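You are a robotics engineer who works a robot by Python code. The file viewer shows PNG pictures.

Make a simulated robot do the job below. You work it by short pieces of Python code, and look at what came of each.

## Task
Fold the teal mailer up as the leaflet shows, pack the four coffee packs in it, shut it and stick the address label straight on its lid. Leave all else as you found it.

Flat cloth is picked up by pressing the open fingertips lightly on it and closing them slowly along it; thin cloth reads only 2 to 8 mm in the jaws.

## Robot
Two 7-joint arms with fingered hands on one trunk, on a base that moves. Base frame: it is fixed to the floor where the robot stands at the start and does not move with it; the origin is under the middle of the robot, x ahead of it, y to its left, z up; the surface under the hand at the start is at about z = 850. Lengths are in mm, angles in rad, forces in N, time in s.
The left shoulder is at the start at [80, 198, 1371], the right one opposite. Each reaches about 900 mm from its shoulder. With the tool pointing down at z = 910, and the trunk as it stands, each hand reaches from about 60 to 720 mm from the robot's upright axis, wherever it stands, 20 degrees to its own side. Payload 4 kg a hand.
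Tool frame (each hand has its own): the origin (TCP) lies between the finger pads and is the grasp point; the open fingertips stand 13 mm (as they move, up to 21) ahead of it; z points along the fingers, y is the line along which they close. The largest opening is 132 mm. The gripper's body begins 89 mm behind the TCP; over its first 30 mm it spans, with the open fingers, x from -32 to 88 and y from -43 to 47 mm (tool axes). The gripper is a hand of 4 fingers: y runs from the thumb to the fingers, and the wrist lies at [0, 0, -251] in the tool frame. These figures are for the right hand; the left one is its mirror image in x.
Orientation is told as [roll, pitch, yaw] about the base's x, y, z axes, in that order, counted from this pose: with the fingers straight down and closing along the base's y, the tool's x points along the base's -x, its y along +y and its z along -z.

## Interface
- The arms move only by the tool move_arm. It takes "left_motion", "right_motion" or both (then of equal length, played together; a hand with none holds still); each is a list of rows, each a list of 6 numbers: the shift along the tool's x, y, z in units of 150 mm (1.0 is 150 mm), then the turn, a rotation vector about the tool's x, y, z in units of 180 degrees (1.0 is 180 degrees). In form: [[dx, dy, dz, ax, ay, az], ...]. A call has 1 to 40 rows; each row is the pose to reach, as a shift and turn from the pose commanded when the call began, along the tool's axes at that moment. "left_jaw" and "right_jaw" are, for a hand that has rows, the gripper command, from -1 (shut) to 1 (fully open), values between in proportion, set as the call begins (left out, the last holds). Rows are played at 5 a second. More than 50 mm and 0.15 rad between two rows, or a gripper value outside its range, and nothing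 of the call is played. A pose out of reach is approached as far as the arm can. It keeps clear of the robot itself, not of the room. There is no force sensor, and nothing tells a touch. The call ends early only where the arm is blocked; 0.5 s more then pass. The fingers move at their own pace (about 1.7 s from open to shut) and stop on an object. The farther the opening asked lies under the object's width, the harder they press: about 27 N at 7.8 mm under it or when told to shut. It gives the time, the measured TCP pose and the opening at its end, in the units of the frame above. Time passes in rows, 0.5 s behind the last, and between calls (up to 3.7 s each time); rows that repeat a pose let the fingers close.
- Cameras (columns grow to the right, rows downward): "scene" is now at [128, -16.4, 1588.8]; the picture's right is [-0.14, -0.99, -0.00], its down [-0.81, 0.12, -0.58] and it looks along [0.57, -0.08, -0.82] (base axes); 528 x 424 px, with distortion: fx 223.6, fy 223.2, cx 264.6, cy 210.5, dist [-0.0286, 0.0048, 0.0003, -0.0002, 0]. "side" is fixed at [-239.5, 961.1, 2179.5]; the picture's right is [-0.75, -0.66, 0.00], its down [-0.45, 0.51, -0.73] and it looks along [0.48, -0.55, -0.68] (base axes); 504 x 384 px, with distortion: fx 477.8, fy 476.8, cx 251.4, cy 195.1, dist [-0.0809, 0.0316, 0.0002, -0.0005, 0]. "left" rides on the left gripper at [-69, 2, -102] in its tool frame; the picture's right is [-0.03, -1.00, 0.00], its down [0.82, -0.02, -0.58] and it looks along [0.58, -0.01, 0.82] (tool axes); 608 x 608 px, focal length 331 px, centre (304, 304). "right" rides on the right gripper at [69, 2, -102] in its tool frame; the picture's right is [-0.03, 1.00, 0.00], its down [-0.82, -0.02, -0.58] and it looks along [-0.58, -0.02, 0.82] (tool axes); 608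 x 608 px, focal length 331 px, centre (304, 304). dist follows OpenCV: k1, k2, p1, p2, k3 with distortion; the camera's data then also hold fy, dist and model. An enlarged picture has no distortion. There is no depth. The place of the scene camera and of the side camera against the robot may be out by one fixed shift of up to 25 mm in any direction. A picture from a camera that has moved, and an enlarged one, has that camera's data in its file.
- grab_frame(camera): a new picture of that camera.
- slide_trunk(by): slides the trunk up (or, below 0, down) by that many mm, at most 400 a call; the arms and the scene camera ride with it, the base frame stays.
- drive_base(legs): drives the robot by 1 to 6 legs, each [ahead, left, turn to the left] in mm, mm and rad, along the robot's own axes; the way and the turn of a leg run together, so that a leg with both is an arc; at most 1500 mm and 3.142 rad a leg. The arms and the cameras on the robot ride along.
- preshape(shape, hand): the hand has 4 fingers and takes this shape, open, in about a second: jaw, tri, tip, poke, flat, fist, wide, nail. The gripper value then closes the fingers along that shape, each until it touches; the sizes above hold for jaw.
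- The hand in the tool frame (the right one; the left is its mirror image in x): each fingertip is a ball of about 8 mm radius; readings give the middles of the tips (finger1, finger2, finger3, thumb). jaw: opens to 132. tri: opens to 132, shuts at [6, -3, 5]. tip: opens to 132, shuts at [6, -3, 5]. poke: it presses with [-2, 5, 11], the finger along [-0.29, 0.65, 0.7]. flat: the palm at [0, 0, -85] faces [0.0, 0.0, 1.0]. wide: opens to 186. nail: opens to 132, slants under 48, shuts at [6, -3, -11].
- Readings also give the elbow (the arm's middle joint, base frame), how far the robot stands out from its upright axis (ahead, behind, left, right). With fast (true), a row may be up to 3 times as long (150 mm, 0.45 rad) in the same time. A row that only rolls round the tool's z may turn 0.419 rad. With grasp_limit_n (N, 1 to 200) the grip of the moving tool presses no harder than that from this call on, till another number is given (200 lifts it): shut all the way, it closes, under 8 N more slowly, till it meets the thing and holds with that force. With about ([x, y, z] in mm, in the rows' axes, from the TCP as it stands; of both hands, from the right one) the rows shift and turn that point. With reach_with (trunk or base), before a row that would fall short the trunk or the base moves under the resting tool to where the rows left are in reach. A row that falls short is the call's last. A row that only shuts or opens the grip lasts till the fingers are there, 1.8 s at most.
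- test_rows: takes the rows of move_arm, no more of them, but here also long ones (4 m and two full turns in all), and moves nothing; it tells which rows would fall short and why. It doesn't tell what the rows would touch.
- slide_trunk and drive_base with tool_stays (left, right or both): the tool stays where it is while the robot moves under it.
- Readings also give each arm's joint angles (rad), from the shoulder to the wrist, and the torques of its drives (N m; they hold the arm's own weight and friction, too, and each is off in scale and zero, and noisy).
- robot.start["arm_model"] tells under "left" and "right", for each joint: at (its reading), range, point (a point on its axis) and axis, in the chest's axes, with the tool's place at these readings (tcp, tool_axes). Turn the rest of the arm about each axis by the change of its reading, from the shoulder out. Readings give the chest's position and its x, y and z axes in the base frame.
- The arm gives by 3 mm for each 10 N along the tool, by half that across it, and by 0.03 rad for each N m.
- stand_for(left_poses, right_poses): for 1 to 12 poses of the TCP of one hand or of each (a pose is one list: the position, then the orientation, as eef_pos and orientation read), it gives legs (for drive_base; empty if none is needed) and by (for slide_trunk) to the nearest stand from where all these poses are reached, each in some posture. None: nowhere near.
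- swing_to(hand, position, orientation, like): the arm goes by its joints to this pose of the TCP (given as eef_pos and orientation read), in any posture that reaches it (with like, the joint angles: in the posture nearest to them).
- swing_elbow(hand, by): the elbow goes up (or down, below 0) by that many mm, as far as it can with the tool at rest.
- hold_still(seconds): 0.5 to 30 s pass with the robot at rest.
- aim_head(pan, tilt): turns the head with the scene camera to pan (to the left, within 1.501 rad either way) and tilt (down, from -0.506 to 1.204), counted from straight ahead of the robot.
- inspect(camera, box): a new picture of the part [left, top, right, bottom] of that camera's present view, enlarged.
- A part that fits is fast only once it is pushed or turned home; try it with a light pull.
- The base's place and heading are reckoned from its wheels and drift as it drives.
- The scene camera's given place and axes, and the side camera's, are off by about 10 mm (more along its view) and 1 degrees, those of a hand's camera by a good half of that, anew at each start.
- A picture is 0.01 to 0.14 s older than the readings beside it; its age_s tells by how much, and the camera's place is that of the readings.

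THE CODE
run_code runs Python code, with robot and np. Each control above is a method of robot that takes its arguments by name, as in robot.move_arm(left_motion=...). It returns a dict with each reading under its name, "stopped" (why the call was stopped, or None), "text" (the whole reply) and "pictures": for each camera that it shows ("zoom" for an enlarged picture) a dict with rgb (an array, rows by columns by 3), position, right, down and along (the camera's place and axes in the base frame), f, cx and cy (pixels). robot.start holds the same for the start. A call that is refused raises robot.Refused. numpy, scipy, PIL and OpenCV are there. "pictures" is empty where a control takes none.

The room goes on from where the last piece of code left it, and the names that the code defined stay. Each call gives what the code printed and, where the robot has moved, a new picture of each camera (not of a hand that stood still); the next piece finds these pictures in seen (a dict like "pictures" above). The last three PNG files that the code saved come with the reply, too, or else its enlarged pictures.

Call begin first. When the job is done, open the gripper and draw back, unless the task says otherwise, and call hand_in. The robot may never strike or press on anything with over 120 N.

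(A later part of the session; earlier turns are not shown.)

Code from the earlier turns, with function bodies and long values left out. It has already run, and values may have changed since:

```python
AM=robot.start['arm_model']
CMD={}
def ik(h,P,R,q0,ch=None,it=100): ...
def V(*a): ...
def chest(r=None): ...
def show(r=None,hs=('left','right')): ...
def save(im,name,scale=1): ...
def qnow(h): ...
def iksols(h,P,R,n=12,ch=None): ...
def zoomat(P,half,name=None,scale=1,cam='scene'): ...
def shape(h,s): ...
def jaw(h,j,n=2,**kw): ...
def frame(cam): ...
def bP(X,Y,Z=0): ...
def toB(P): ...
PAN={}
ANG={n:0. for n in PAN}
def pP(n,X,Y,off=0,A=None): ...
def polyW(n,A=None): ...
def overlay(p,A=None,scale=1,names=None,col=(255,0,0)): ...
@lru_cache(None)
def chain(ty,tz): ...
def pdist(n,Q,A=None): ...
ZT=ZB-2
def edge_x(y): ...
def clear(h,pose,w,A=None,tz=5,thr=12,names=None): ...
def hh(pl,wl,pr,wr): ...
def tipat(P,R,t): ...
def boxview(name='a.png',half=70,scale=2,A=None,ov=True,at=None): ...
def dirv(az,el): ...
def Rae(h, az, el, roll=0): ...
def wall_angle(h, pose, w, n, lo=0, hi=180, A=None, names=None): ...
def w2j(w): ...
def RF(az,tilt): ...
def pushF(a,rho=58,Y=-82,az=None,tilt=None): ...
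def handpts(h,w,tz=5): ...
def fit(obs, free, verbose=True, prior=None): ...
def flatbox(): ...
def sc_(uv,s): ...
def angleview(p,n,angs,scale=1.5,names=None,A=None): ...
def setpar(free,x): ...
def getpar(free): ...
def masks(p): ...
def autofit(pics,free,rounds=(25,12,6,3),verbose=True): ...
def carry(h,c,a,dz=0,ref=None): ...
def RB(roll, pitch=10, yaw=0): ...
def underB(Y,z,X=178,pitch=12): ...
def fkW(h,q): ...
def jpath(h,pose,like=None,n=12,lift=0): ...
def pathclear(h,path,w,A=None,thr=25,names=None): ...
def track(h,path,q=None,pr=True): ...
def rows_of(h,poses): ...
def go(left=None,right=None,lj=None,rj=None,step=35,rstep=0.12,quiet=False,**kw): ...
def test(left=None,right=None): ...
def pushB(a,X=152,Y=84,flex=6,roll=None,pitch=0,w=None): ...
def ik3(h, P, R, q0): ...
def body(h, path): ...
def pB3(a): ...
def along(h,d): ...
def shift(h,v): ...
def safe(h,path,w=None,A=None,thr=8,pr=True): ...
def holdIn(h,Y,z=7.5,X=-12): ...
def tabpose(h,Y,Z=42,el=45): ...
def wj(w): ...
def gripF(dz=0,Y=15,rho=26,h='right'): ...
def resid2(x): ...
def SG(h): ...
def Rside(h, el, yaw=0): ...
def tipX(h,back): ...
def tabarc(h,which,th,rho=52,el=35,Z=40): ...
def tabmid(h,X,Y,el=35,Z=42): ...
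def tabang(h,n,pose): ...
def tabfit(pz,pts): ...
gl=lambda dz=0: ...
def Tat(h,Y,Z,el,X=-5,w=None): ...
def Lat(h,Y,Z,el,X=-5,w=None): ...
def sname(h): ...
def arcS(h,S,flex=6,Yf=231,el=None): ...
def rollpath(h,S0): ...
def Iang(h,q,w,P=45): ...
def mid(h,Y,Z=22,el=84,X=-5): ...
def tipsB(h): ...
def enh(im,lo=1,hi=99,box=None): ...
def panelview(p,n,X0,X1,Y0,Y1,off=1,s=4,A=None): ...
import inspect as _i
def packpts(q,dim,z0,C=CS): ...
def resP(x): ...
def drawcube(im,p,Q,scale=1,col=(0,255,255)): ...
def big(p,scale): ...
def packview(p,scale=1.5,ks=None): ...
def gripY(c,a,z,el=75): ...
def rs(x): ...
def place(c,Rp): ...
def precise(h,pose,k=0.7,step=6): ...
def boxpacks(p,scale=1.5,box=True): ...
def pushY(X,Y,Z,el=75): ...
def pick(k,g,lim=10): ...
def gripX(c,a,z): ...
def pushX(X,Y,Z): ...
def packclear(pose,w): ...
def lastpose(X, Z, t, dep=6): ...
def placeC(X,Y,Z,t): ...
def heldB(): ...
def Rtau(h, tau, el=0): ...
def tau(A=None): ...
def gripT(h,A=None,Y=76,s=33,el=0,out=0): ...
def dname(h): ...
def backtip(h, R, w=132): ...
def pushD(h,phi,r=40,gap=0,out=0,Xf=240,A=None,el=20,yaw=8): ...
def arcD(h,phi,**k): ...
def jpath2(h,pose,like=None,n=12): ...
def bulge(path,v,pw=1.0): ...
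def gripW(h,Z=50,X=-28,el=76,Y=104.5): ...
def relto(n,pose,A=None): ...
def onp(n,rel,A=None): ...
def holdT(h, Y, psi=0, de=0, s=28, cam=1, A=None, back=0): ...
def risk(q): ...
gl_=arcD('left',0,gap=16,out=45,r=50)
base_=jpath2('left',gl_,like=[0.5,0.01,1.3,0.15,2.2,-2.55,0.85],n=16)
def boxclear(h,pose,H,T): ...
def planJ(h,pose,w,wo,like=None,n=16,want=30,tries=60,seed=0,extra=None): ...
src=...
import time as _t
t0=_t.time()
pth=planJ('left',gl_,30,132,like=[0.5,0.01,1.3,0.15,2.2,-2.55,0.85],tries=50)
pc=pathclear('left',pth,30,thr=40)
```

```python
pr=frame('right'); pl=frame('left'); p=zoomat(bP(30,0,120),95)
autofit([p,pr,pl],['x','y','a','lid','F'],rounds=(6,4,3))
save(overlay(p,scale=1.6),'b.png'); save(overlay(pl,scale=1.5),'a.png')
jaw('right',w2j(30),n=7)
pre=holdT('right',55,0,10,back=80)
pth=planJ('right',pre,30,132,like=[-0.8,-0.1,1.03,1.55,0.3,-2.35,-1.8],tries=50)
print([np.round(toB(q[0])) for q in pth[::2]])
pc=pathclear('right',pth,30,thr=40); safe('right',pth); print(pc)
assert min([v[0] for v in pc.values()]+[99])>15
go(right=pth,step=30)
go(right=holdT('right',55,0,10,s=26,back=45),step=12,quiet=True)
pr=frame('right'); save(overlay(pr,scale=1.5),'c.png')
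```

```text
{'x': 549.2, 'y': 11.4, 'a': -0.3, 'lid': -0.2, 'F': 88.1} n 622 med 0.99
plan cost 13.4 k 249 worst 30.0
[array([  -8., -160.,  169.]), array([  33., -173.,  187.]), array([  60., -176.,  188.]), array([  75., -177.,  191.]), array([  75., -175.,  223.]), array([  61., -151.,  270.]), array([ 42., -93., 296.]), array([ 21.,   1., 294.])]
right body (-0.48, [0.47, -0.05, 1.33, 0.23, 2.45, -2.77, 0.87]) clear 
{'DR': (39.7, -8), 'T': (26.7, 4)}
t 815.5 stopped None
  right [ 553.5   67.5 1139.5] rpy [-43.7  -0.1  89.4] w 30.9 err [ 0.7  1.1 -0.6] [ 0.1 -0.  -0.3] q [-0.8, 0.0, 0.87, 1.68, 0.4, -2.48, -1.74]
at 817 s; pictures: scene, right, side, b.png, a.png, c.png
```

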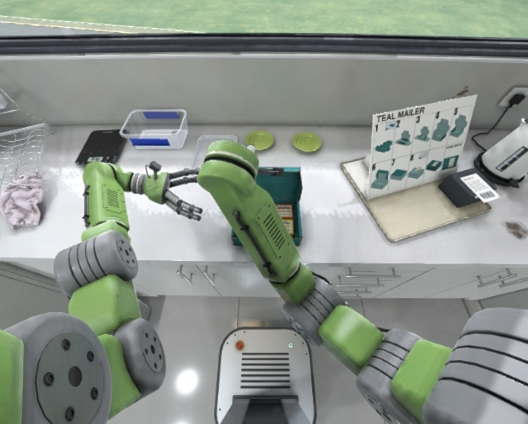

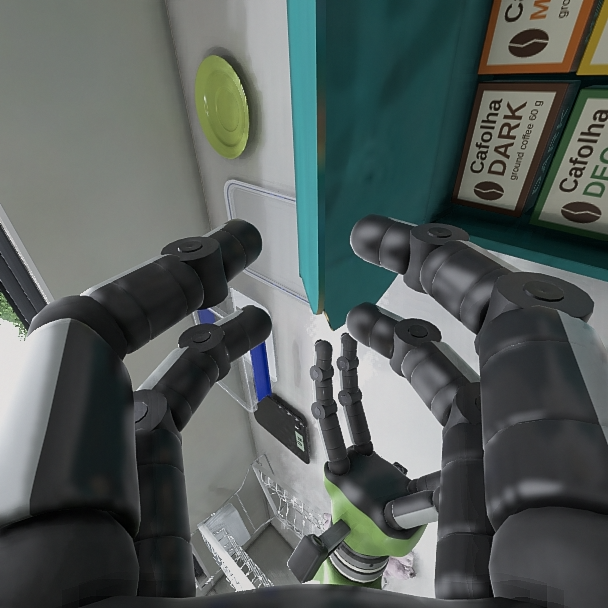

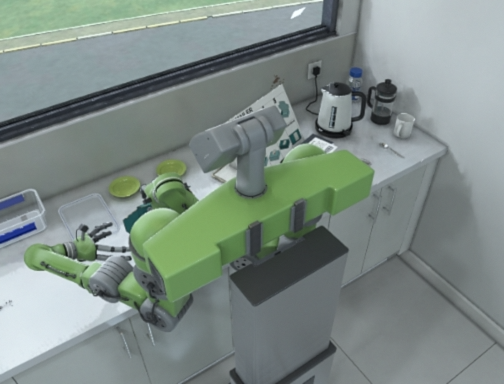

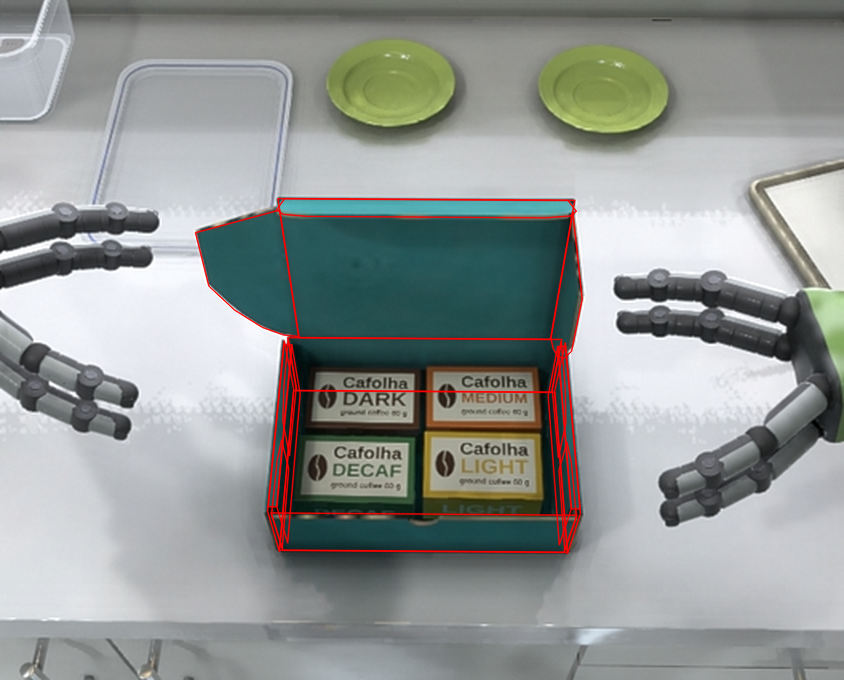

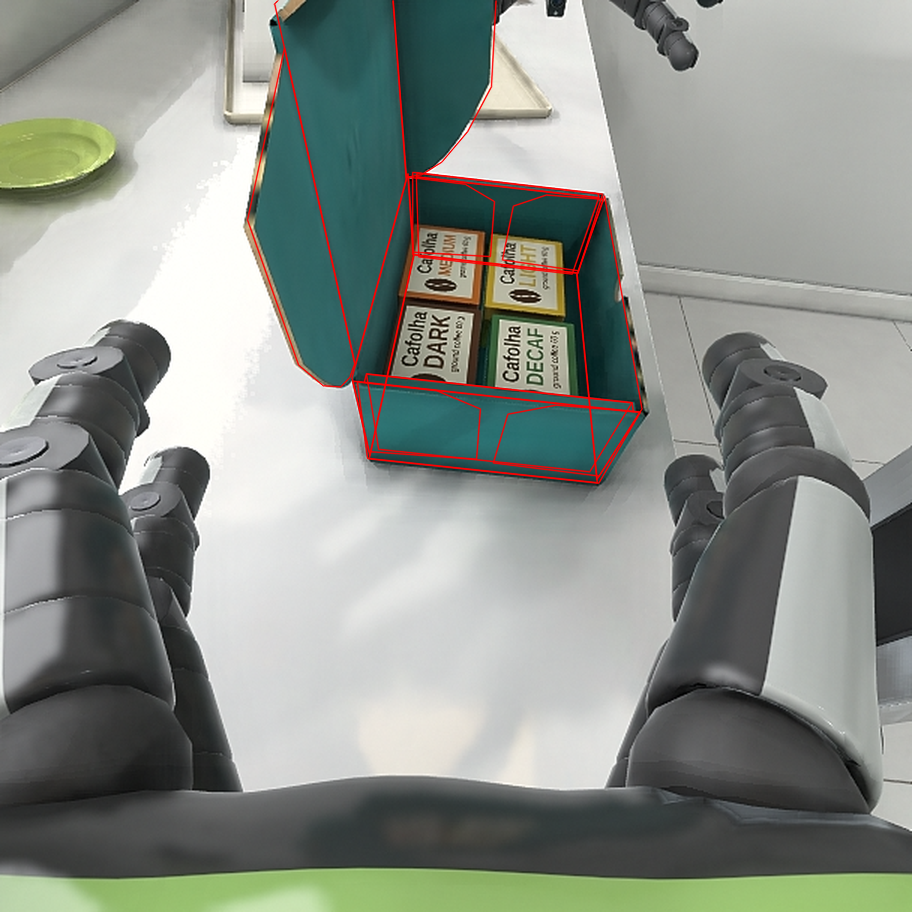

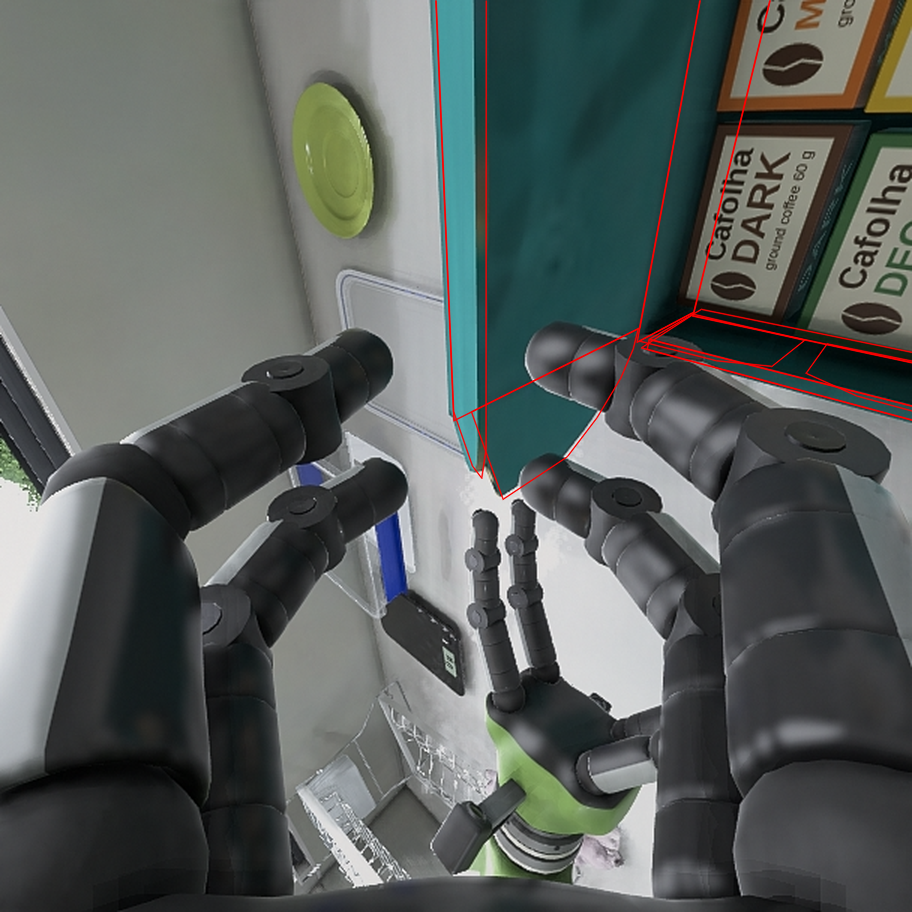

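```python
hT=holdT('right',55,0,10,s=26)
go(right=holdT('right',55,0,10,s=26,back=15),step=10,quiet=True); precise('right',hT,0.7,6)
r=jaw('right',-1,n=5,grasp_limit_n=200); show(r,['right'])
pth=[arcD('left',0,gap=16,r=48),arcD('left',0,gap=4,r=48)]
safe('left',pth+[arcD('left',ph,r=48) for ph in (15,30,45,60,75,90,105,122)])
go(left=pth,step=10,quiet=True)
go(left=[arcD('left',ph,r=48) for ph in (10,20,35)],step=3)
pl=frame('left'); save(overlay(pl,{'DL':35},scale=1.5),'a.png')
go(left=[arcD('left',ph,r=46) for ph in (45,60,75,90,100,110,119)],step=4)
pl=frame('left'); save(overlay(pl,{'DL':119},scale=1.5),'b.png')
go(left=[arcD('left',ph,r=46) for ph in (105,90,78)]+[arcD('left',78,r=46,out=22)],step=6)
pl=frame('left'); save(angleview(pl,'DL',[75,80,85,90],names=['base','lid','IL']),'c.png')
```

```text
t 821.5 stopped None
  right [ 608.7   68.  1082.2] rpy [-43.7  -0.1  89.5] w 0.2 err [-0.4  2.9  1.3] [ 0.1 -0.  -0.2] q [-0.7, 0.07, 0.69, 1.62, 0.26, -2.14, -1.92]
left body (-0.27, [0.32, -0.28, 1.39, 0.38, 2.28, -2.51, 0.88]) clear 
t 827.0 stopped None
  left [ 535.8  161.4 1011.3] rpy [-14.8 -73.6 -75.5] w 131.4 err [-1.1 -0.5 -0.1] [-0.1  0.4  0.4] q [0.44, -0.13, 1.42, 0.19, 2.3, -2.61, 0.91]
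t 831.5 stopped None
  left [ 512.   108.  1012.6] rpy [-18.2 -76.7 -75.4] w 131.9 err [-0.8  1.4  0. ] [-0.3  0.4  0.2] q [0.33, -0.3, 1.5, 0.25, 2.28, -2.52, 0.86]
t 834.3 stopped None
  left [ 514.   159.8 1011.4] rpy [-17.9 -76.7 -75.8] w 131.8 err [-0.6 -1.5 -1.1] [-0.3  0.3  0.1] q [0.45, -0.14, 1.48, 0.06, 2.43, -2.76, 0.96]
at 834 s; pictures: scene, right, left, side, a.png, b.png, c.png
```

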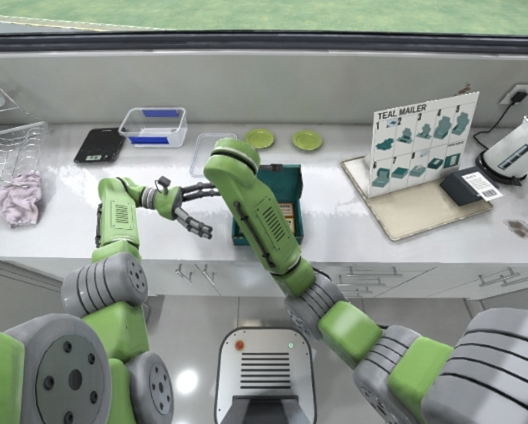

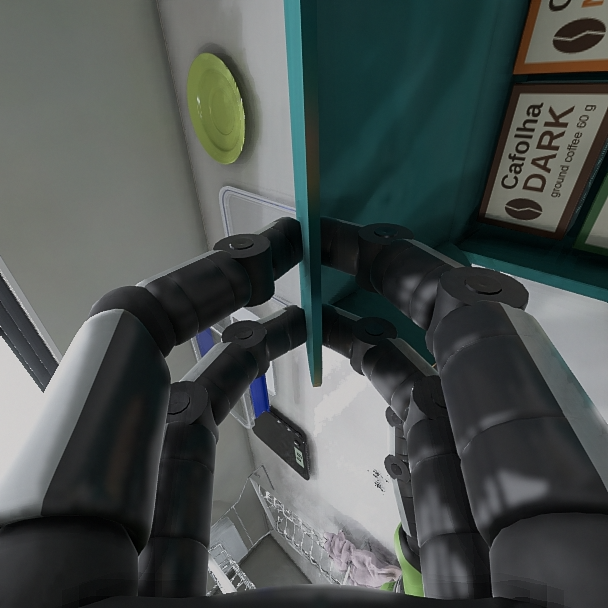

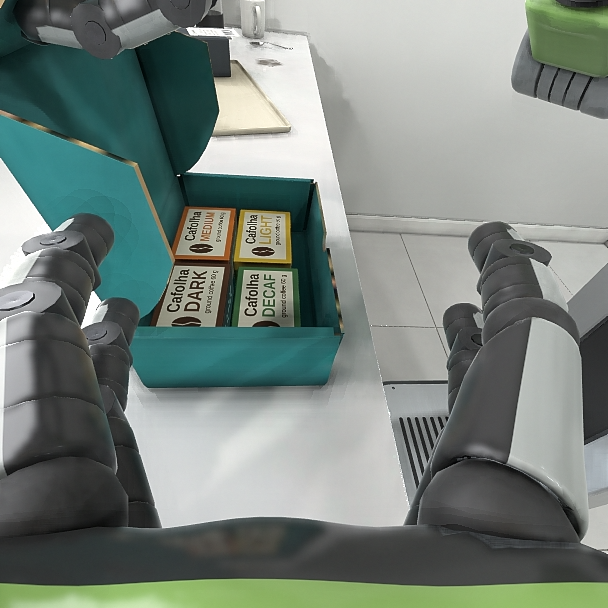

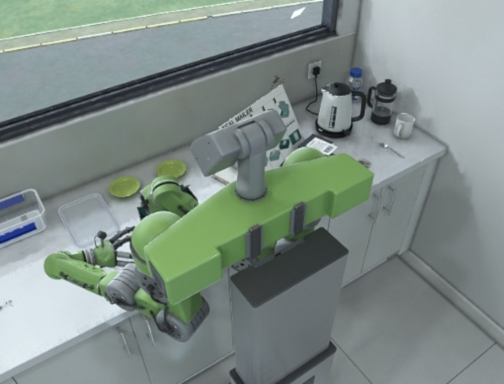

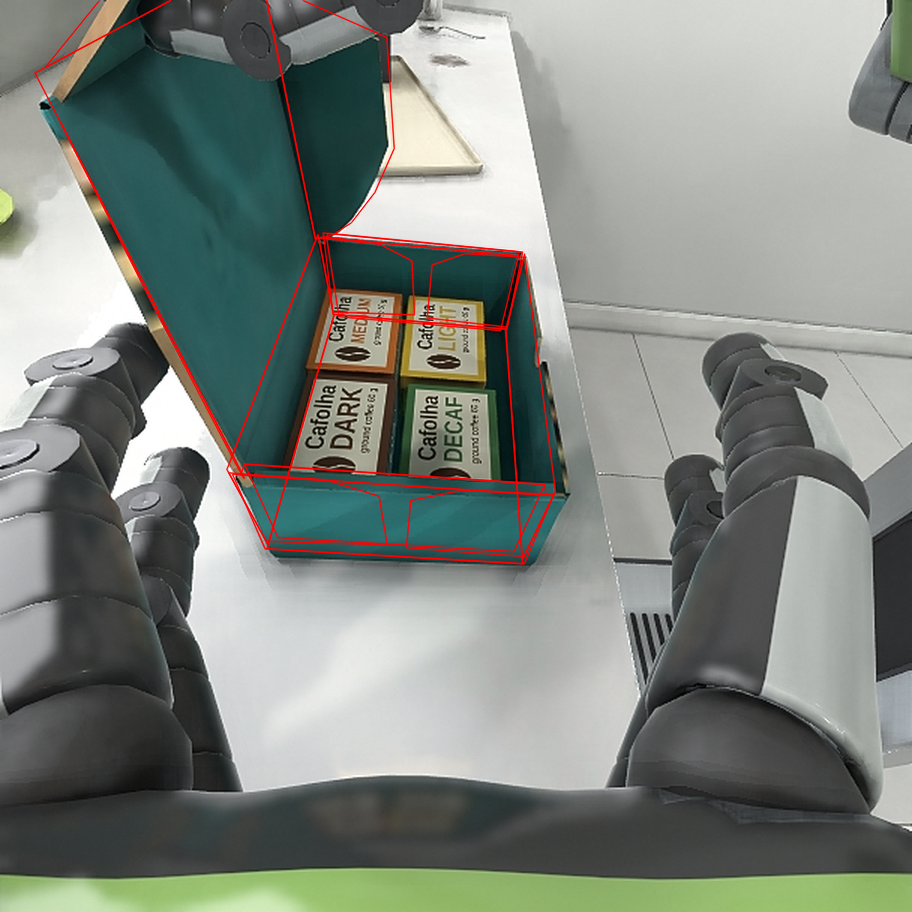

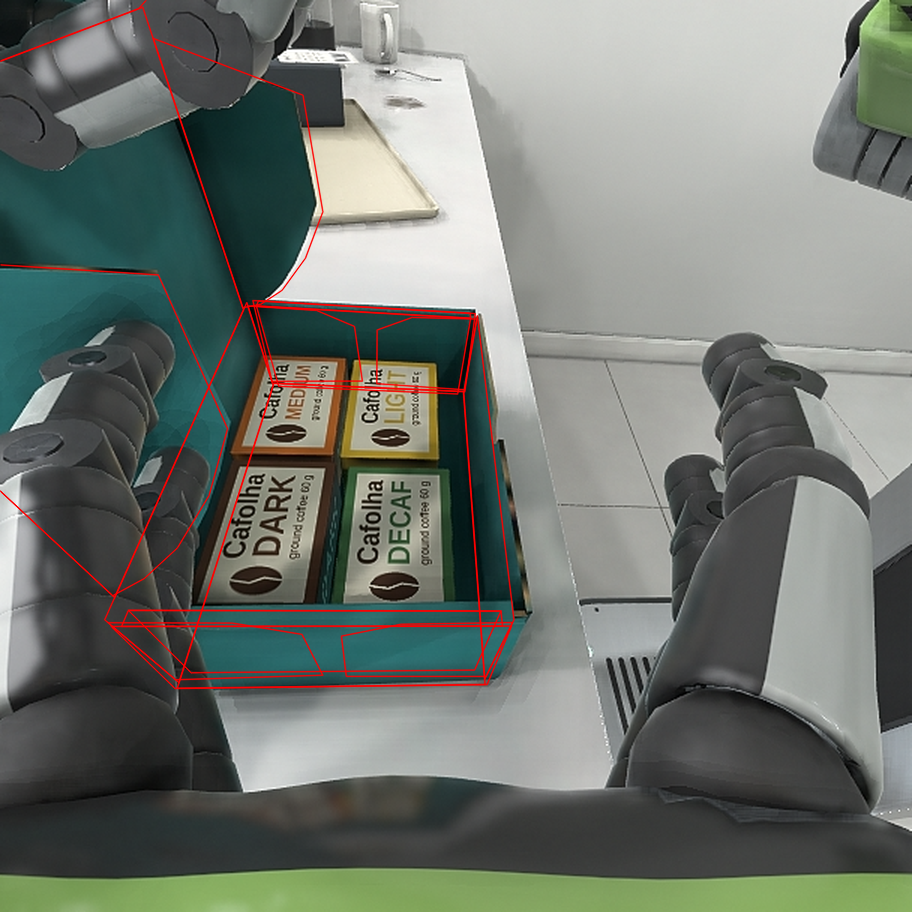

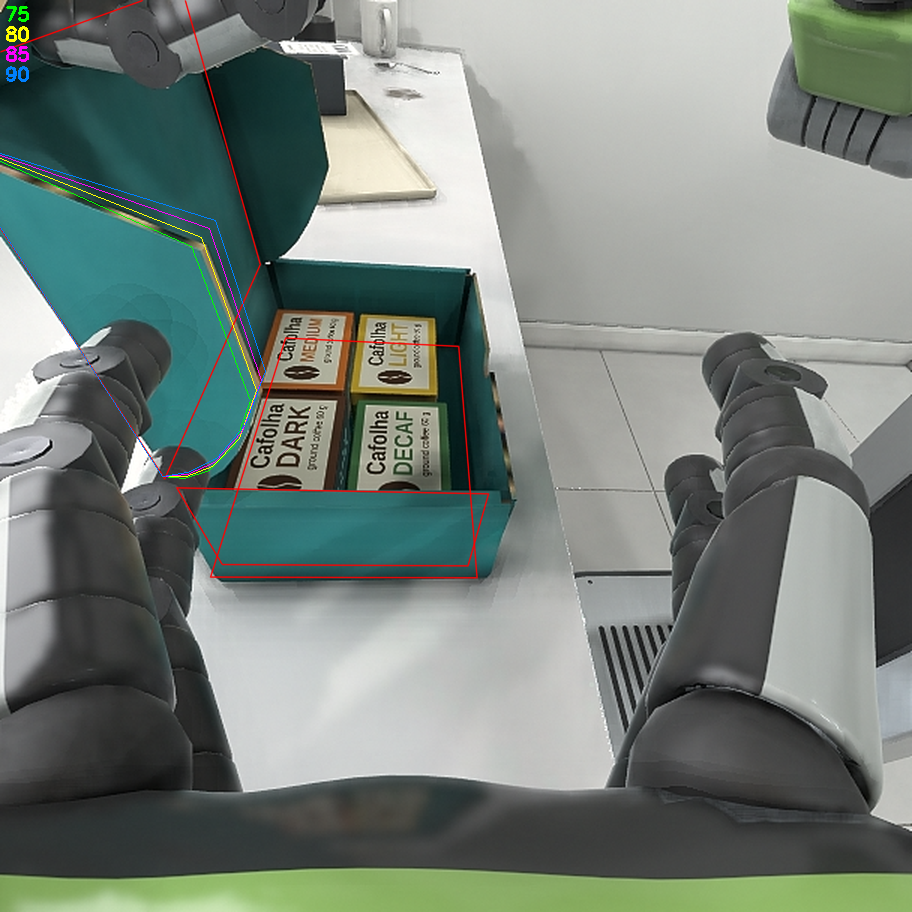

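```python
go(left=[arcD('left',ph,r=46) for ph in (80,95,110,119,126)],step=5)
go(left=[arcD('left',ph,r=46) for ph in (110,95,80)]+[arcD('left',80,r=46,out=24)],step=7)
ANG['DL']=86
pl=frame('left'); pr=frame('right'); p=zoomat(bP(30,0,120),95)
autofit([p,pl,pr],['x','y','a','lid'],rounds=(6,4,3))
save(angleview(pl,'DL',[80,85,90],names=['base','lid','IL','DR']),'c.png')
```

```text
t 837.8 stopped None
  left [ 513.6  103.1 1012. ] rpy [-17.7 -76.7 -75.6] w 131.6 err [-1.2  1.9 -0.4] [-0.3  0.3  0.5] q [0.32, -0.3, 1.51, 0.24, 2.27, -2.5, 0.84]
t 840.1 stopped None
  left [ 511.6  161.9 1013.8] rpy [-17.8 -76.7 -75.7] w 131.9 err [-2.3  0.1  1.3] [-0.3  0.3  0.3] q [0.45, -0.15, 1.5, 0.04, 2.42, -2.76, 0.95]
{'x': 547.5, 'y': 11.4, 'a': 1.7, 'lid': -1.6} n 402 med 1.02
at 840 s; pictures: scene, side, c.png
```

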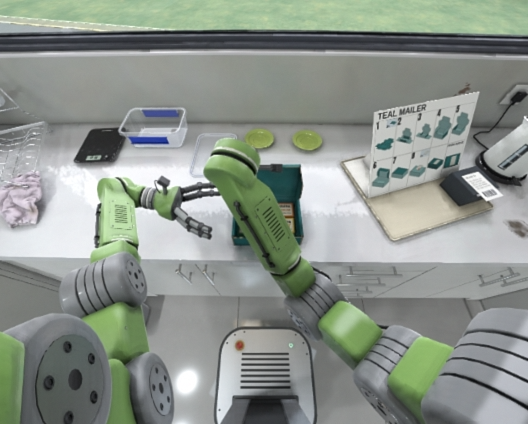

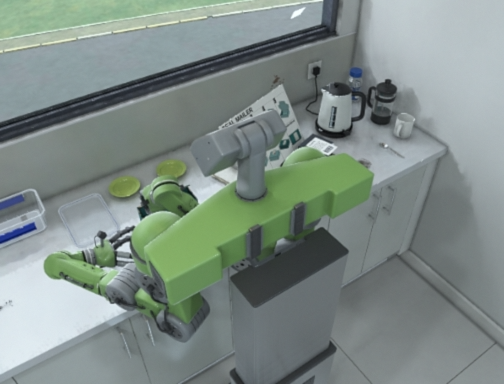

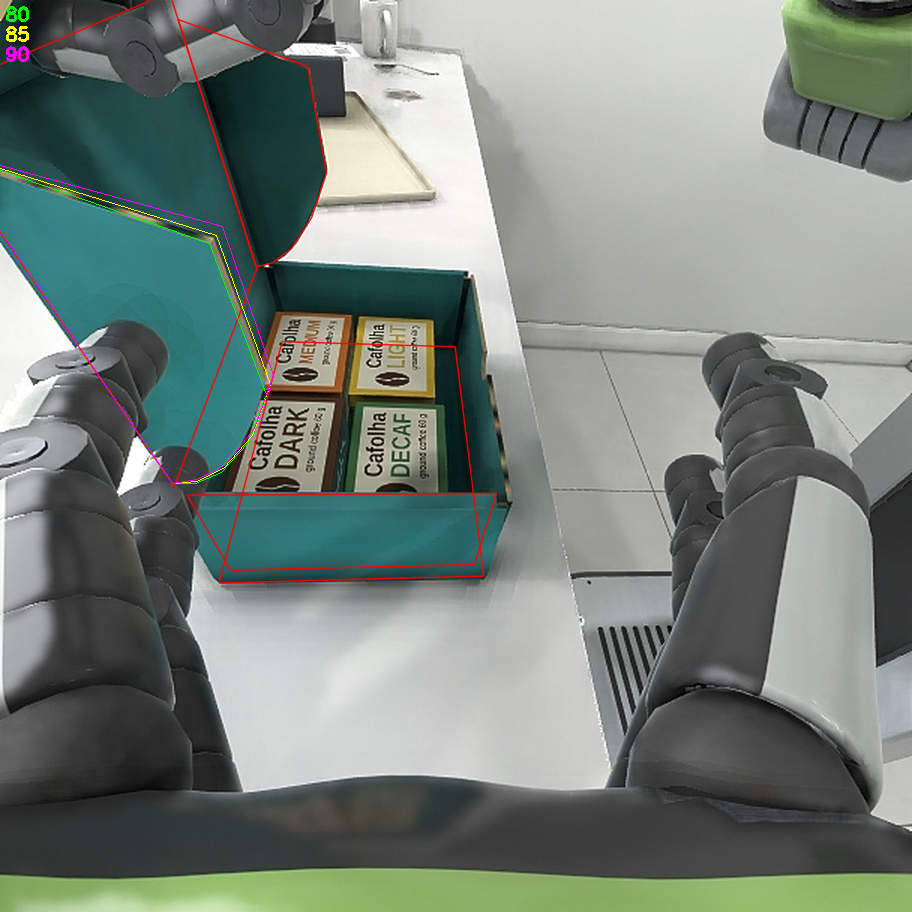

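```python
go(left=[arcD('left',ph,r=46) for ph in (83,95,110,120,127)],step=5,quiet=True)
go(left=[arcD('left',ph,r=46) for ph in (110,95,80)]+[arcD('left',80,r=46,out=24)],step=7,quiet=True)
pl=frame('left'); save(angleview(pl,'DL',[80,85,90],names=['base','lid','IL','DR']),'c.png')
def gripE(out=0,el=22,X=0,Y=84,Z=36):
    R=Rtau('left',90,el); return tipat(bP(X,Y,Z)-R[:,2]*out,R,(0,0,2))
pre=gripE(60)
safe('left',[pre,gripE(0)]); print(pathclear('left',[pre],132,thr=30))
go(left=pre,step=20)
r=shape('left','wide'); print(r['left_fingertips'],r['left_grip_width'])
pl=frame('left'); save(overlay(pl,scale=1.5),'a.png')
```

```text
left body (-0.37, [0.43, -0.16, 1.44, 0.1, 2.19, -2.53, 0.74]) clear 
{'DL': (24.4, 4), 'SL': (14.6, 4), 'PL': (15.2, 4), 'lid': (24.7, 4), 'F': (17.0, 4), 'B': (17.0, 4), 'FL': (17.7, 4), 'BL': (17.7, 4), 'IL': (20.9, 4)}
t 847.4 stopped None
  left [540.1 150.4 913. ] rpy [ -0.1 -68.2 -88.5] w 132.0 err [-3.2 -2.5  0.3] [-0.2  0.  -0.3] q [0.4, -0.1, 1.13, 0.34, 1.96, -2.33, 0.52]
[[-17.9, 101.6, -12.2], [17.4, 101.0, -13.2], [18.2, -102.4, -11.5], [-18.2, -101.0, -14.1]] 185.8
at 848 s; pictures: scene, left, side, c.png, a.png
```

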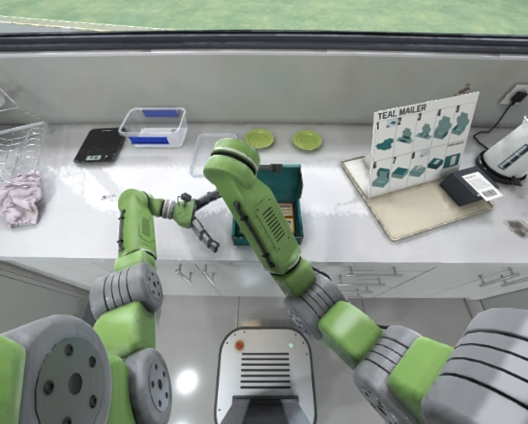

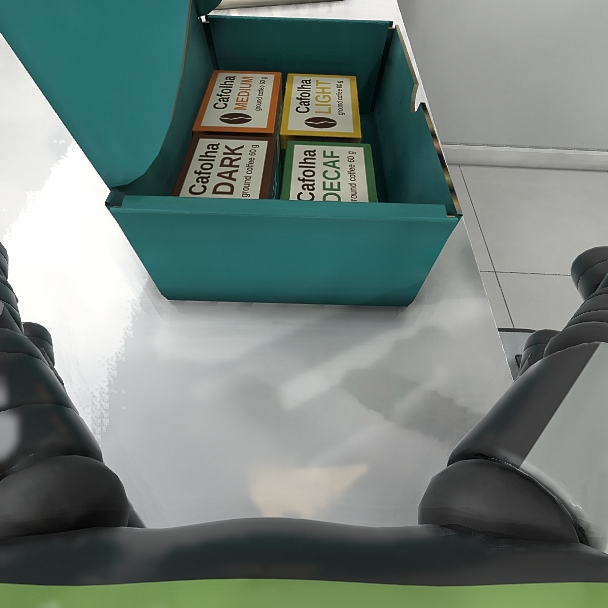

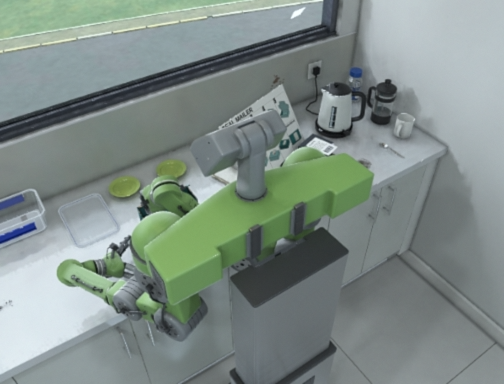

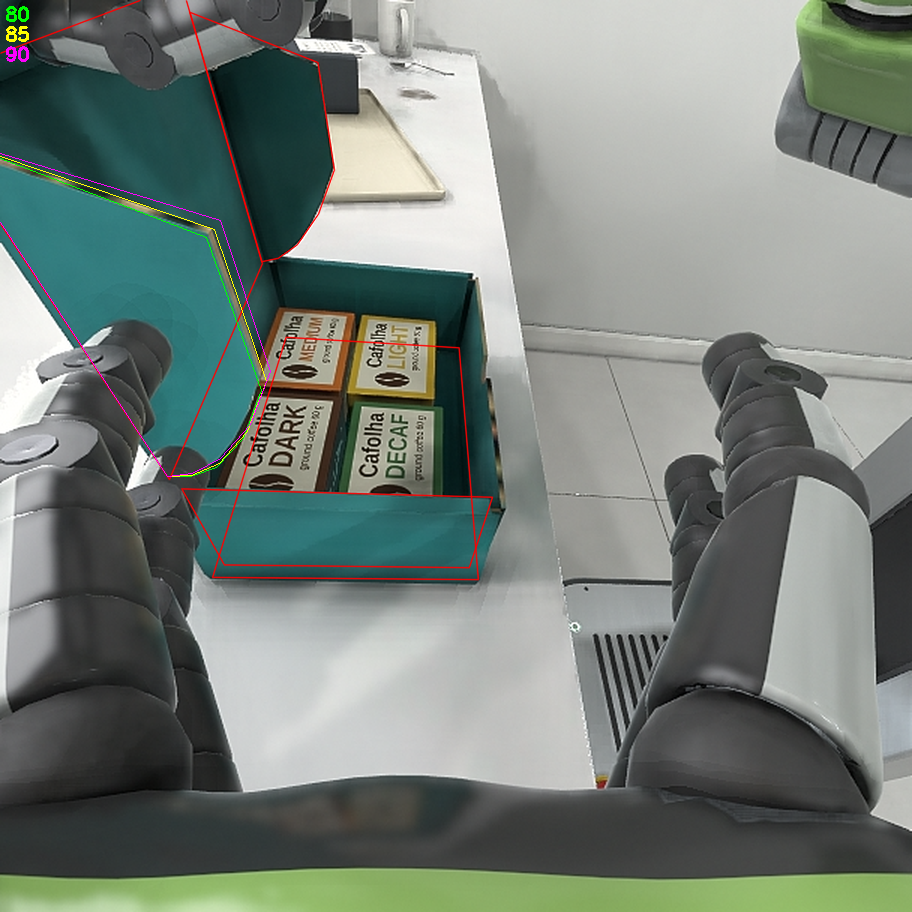

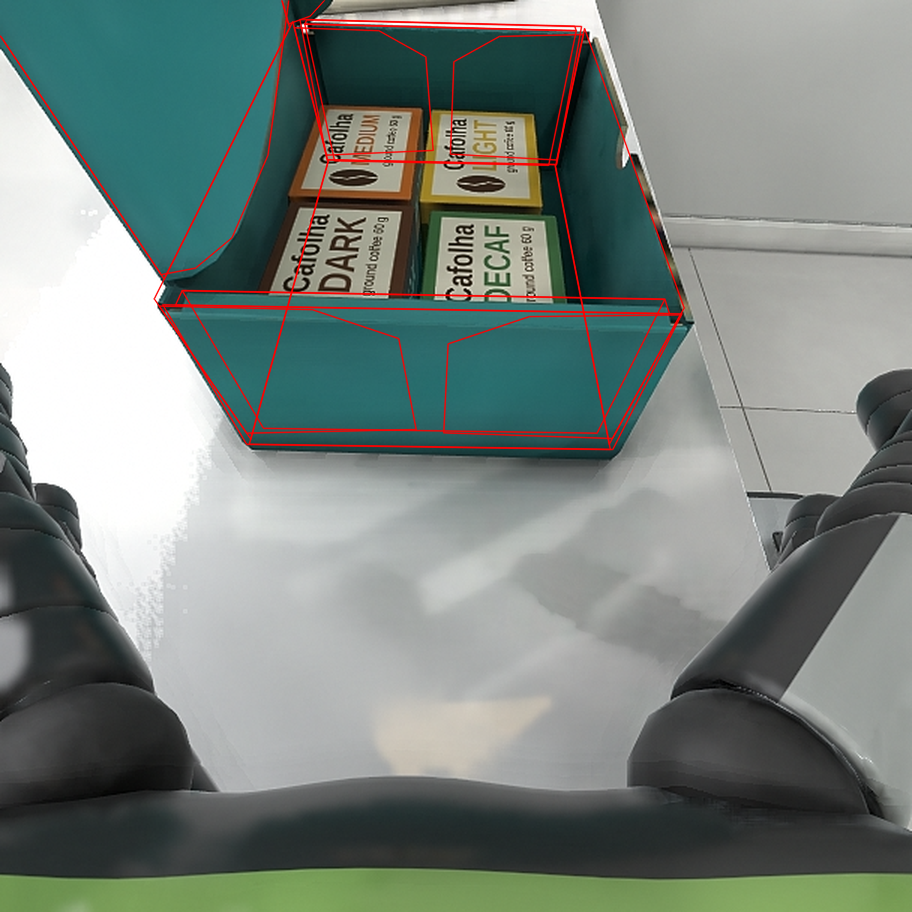

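```python
ANG['DL']=85
jaw('right',w2j(30),n=4); go(right=along('right',-80),step=12,quiet=True)
def corner(lam,th,b=33,w=40,el=12,Y=-58,gap=0,B=90,h='right'):
    # P2 on the tuck at b from the corner, P1 on the lid, w+16 apart; inner finger pair
    A={'B':B,'lid':lam,'T':th}; XT=PAN['T']['hp'][0]
    P2=pP('T',XT+b,Y,-9,A); f=lambda a:np.linalg.norm(pP('lid',XT-a,Y,-9,A)-P2)-(w+16)
    from scipy.optimize import brentq
    a=brentq(f,0,100); P1=pP('lid',XT-a,Y,-9,A)
    return twotips(P1,P2,w,el,gap,h)+(a,)
def twotips(P1,P2,w,el=12,gap=0,h='right'):
    d=toB(P2)-toB(P1); t=np.degrees(np.arctan2(d[2],d[0]))%360-90
    R=Rtau(h,t,el); o=Rtau(h,t,0)@V(1 if h=='right' else -1,0,0)
    return tipat((P1+P2)/2+o*gap,R,(-18 if h=='right' else 18,0,5))
for lam,th in ((0,57.5),(25,60),(45,75),(55,95),(60,105),(66,105),(72,105)):
    c=corner(lam,th); A={'B':90,'lid':lam,'T':th}
    print(lam,th,'a',round(c[2]),np.round(toB(c[0])),'tip',np.round(toB(pP('T',340.5,0,0,A)),1),clear('right',c[:2],40,A,thr=12),[(s_,risk(s_)) for s_ in iksols('right',*c[:2],n=3)][:1])
```

```text
0 57.5 a 21 [ 79. -59. 222.] tip [ 20.8  -0.  241. ] {'lid': (0.0, 4), 'T': (0.0, 4)} []
25 60 a 21 [ 13. -59. 210.] tip [-48.1  -0.  200.9] {'lid': (0.0, 4), 'T': (0.0, 4)} []
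45 75 a 23 [-34. -59. 177.] tip [-80.6  -0.  137.8] {'lid': (0.0, 4), 'T': (0.0, 4)} []
55 95 a 30 [-47. -59. 150.] tip [-74.7   0.   97.1] {'lid': (0.0, 4), 'T': (0.0, 4)} []
60 105 a 35 [-49. -59. 136.] tip [-66.9  -0.   80.8] {'lid': (0.0, 4), 'T': (0.0, 4)} []
66 105 a 35 [-56. -59. 123.] tip [-67.6   0.   66.3] {'lid': (0.0, 4), 'T': (0.0, 4)} []
72 105 a 35 [-61. -59. 110.] tip [-66.7  -0.   51.8] {'F': (1.7, 1), 'lid': (0.0, 4), 'T': (0.0, 4)} [([0.33, -0.06, 0.19, 1.59, -2.57, 2.32, 1.82], -0.49)]
at 852 s; pictures: scene, right, side
```

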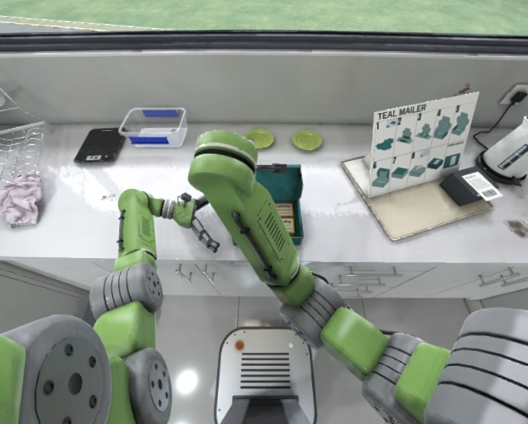

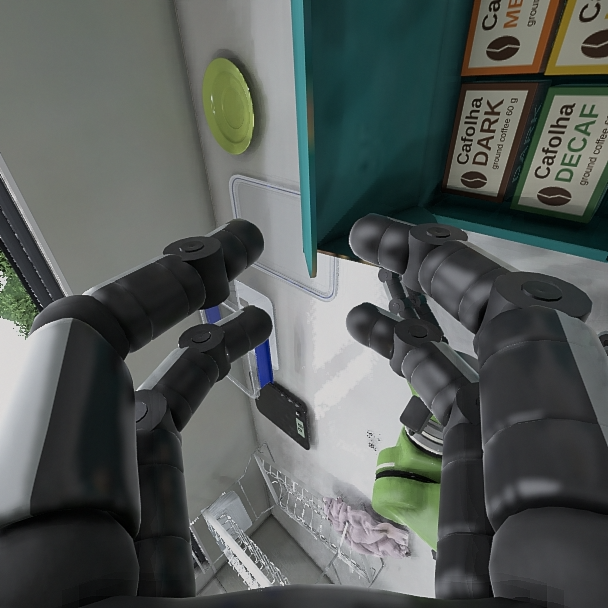

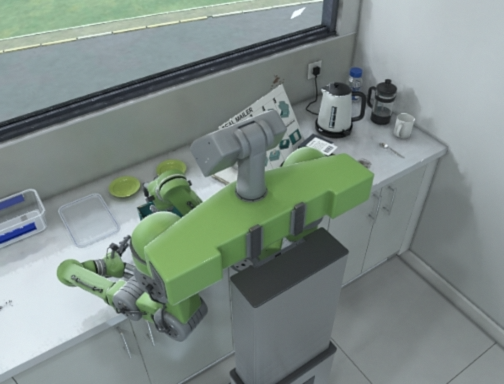

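```python
def chainik(h,path,q):
    for g in path:
        q,e=ik(h,g[0],g[1],q); print(np.round(q,2).tolist(),round(e,4),risk(q))
    return q
for el in (12,25):
    print(el); chainik('right',[corner(lam,th,el=el)[:2] for lam,th in ((0,57.5),(25,60),(45,75),(55,95),(60,105),(72,105))],[0.3,0.3,1.1,0.2,2.3,-2.4,1.8])
```

```text
12
[0.2, 0.56, 0.8, 0.07, 2.4, -2.53, 1.78] 0.0001 -1.12
[0.24, -0.0, 1.26, 0.33, 2.38, -2.51, 1.45] 0.0004 -0.55
[0.29, -0.34, 1.31, 0.66, 2.3, -2.42, 0.94] 0.0001 -0.21
[0.31, -0.43, 1.23, 0.8, 2.24, -2.35, 0.58] 0.0005 -0.12
[0.31, -0.43, 1.17, 0.83, 2.22, -2.31, 0.43] 0.0 -0.12
[0.33, -0.46, 1.08, 0.89, 2.19, -2.26, 0.14] 0.0002 -0.08
25
[0.15, 0.87, 0.48, 0.08, 2.46, -2.8, 1.95] 0.0004 -1.44
[0.18, 0.1, 1.19, 0.42, 2.39, -2.73, 1.7] 0.0005 -0.67
[0.23, -0.31, 1.18, 0.98, 2.18, -2.5, 1.17] 0.0003 -0.25
[0.26, -0.42, 1.05, 1.22, 2.05, -2.32, 0.76] 0.0 -0.14
[0.27, -0.44, 0.98, 1.28, 2.01, -2.24, 0.59] 0.0 -0.11
[0.3, -0.5, 0.86, 1.38, 1.95, -2.11, 0.25] 0.0006 -0.05
at 852 s; pictures: none, as the robot has not moved
```

```python
c=corner(-3,57.5,gap=20,el=10,Y=-135); pre=c[:2]
chb=(chest()[0]-V(20,0,0),chest()[1])
print(ik('right',*pre,[0.3,0.5,0.9,0.1,2.4,-2.5,1.8],chb), ik('right',*corner(-3,57.5,gap=20,el=10)[:2],[0.3,0.5,0.9,0.1,2.4,-2.5,1.8],chb))
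pre=corner(-3,57.5,gap=22,el=10,Y=-75)[:2]
pth=planJ('right',pre,40,132,like=[0.2,0.56,0.8,0.07,2.4,-2.53,1.78],tries=60)
print([np.round(toB(q[0])) for q in pth[::2]])
pc=pathclear('right',pth,40,thr=40); print(pc,test(right=pth),body('right',pth))
```

```text
(array([ 0.3,  1.2, -0.2,  0.3,  2.5, -2.7,  1.9]), np.float64(0.021418524510795917)) (array([ 0.2,  0.9,  0.3,  0.1,  2.3, -2.4,  1.7]), np.float64(0.0005767786547089997))
plan cost 10.4 k 299 worst 11.5
[array([ 31.,  52., 296.]), array([ 77.,  46., 311.]), array([117.,  44., 299.]), array([136.,  40., 276.]), array([138.,  26., 272.]), array([139.,  -3., 277.]), array([135., -36., 268.]), array([118., -65., 246.])]
{'T': (10.4, 4), 'lid': (8.9, 4), 'DR': (18.1, -2)} True (-1.02, [-0.73, 0.02, 0.96, 1.6, 0.5, -2.49, -1.58])
at 852 s; pictures: scene, side
```

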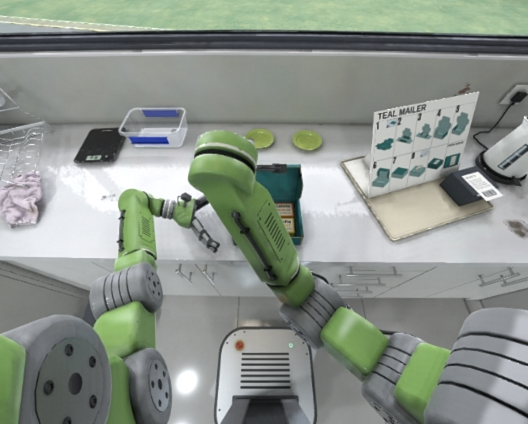

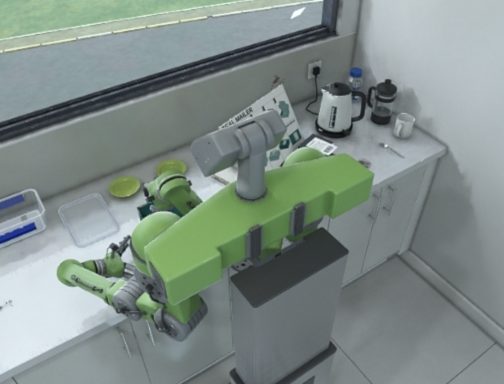

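```python
go(left=gripE(20,X=1),step=12,quiet=True); precise('left',gripE(0,X=1),0.8,6); print(tipsB('left'))
r=jaw('left',-1,n=8,grasp_limit_n=6); show(r,['left']); print(tipsB('left'))
pl=frame('left'); save(overlay(pl,scale=1.5),'a.png')
```

```text
[[ 103.2   90.2   58.6]
 [ 103.8  104.4   24.5]
 [-101.6  105.    25. ]
 [ -99.8   92.3   59. ]]
t 857.0 stopped None
  left [545.   98.  890.9] rpy [  0.1 -68.2 -88.6] w 159.5 err [-2.2  0.9  0.5] [-0.2 -0.  -0.2] q [0.28, -0.13, 1.07, 0.41, 1.87, -2.13, 0.42]
[[ 88.4  82.6  56. ]
 [ 82.9  93.3  21.6]
 [-80.9  94.3  20.9]
 [-87.4  84.   55. ]]
at 857 s; pictures: scene, left, side, a.png
```

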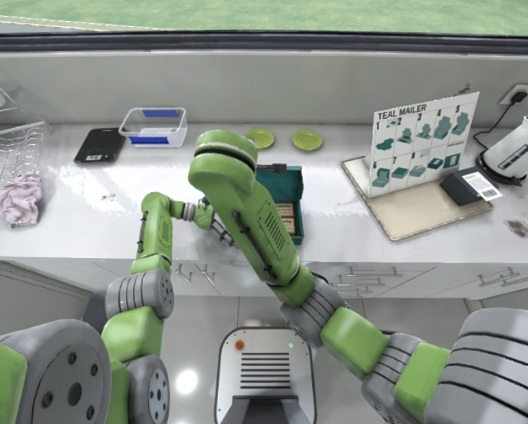

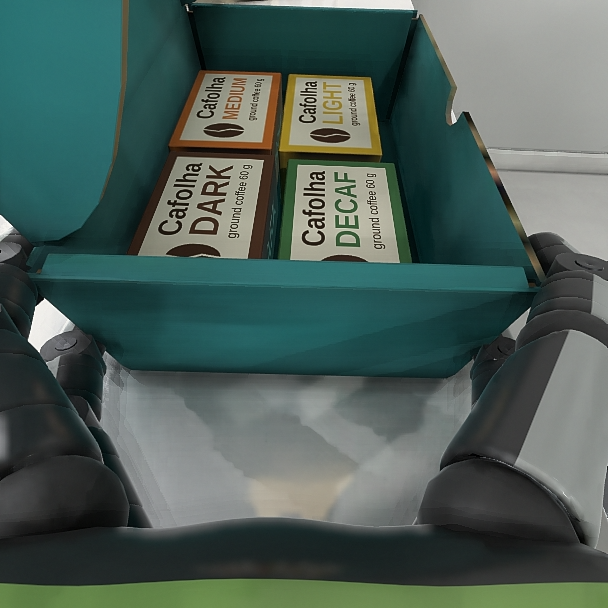

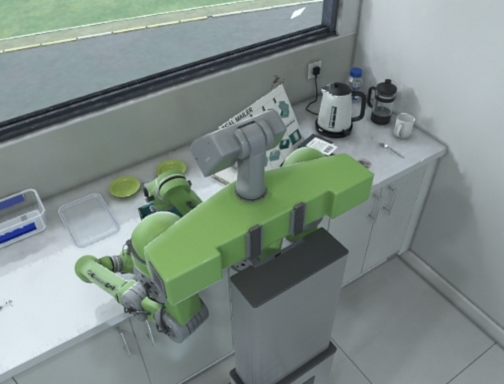

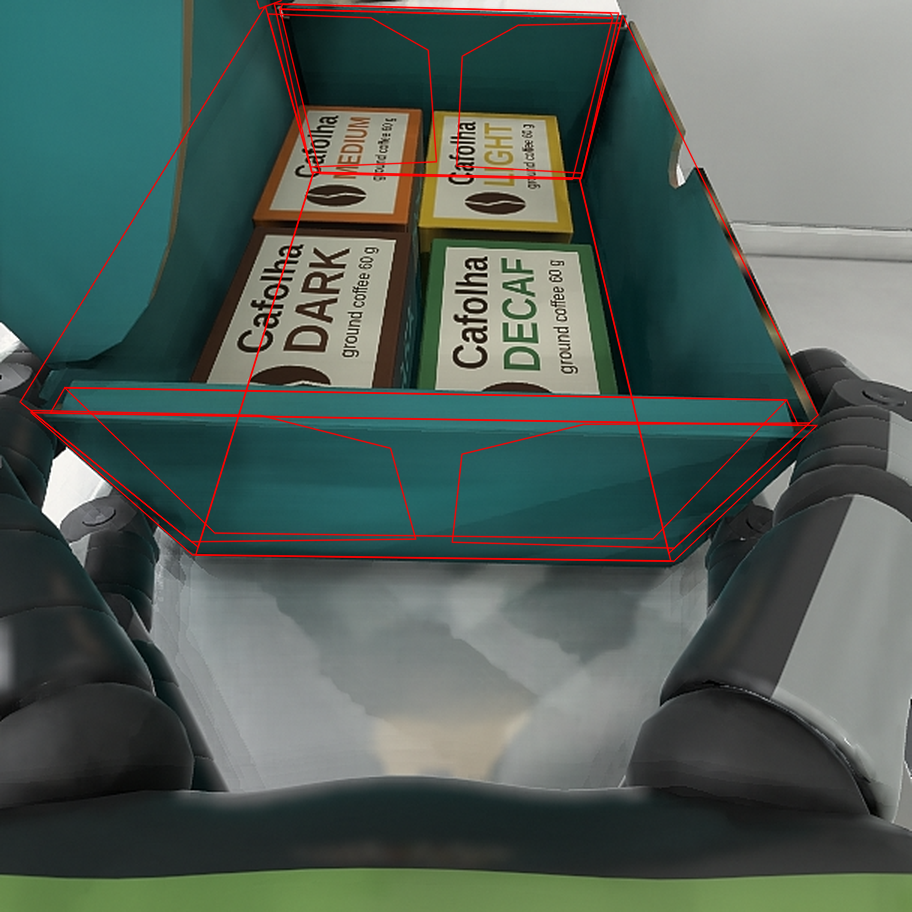

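```python
r=jaw('left',-1,n=3,grasp_limit_n=12); print(r['left_grip_width'],tipsB('left'))
r=jaw('left',-1,n=3,grasp_limit_n=20); print(r['left_grip_width'],tipsB('left'))
pl=frame('left'); save(overlay(pl,scale=1.5),'a.png')
YC=-25
for lam,th in ((0,57.5),(45,75),(60,105),(72,105)):
    c=corner(lam,th,Y=YC); A={'B':90,'lid':lam,'T':th}; print(clear('right',c[:2],40,A,thr=15))
chainik('right',[corner(lam,th,Y=YC)[:2] for lam,th in ((0,57.5),(25,60),(45,75),(55,95),(60,105),(72,105))],[0.3,0.3,1.1,0.2,2.3,-2.4,1.8])
pre=corner(-5,57.5,gap=30,el=10,Y=-45)[:2]
pth=planJ('right',pre,40,132,like=[0.2,0.56,0.8,0.07,2.4,-2.53,1.78],tries=60)
pc=pathclear('right',pth,40,thr=40); print(pc,test(right=pth),body('right',pth))
```

```text
158.9 [[ 85.5  83.3  55.9]
 [ 81.4  92.1  20.5]
 [-78.   93.   20.3]
 [-83.5  81.5  55.4]]
159.0 [[ 81.4  81.5  55.3]
 [ 80.3  92.3  20.7]
 [-78.1  91.7  19.8]
 [-81.9  80.8  54.9]]
{'lid': (0.0, 4), 'T': (0.0, 4)}
{'lid': (0.0, 4), 'T': (0.0, 4)}
{'lid': (0.0, 4), 'T': (0.0, 4)}
{'F': (1.7, 1), 'lid': (0.0, 4), 'T': (0.0, 4)}
[0.14, 0.5, 0.84, 0.11, 2.34, -2.43, 1.74] 0.0001 -1.07
[0.17, -0.05, 1.26, 0.4, 2.3, -2.39, 1.4] 0.0003 -0.52
[0.21, -0.38, 1.3, 0.73, 2.21, -2.29, 0.88] 0.0001 -0.18
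[0.22, -0.46, 1.21, 0.86, 2.16, -2.21, 0.52] 0.0006 -0.1
[0.23, -0.47, 1.17, 0.88, 2.14, -2.18, 0.38] 0.0 -0.09
[0.24, -0.5, 1.08, 0.94, 2.12, -2.12, 0.08] 0.0002 -0.06
plan cost 10.1 k 299 worst 22.6
{'T': (20.4, 4), 'lid': (20.2, 4), 'DR': (36.8, -57)} True (-1.02, [-0.72, 0.02, 0.96, 1.6, 0.52, -2.48, -1.6])
at 859 s; pictures: scene, side, a.png
```

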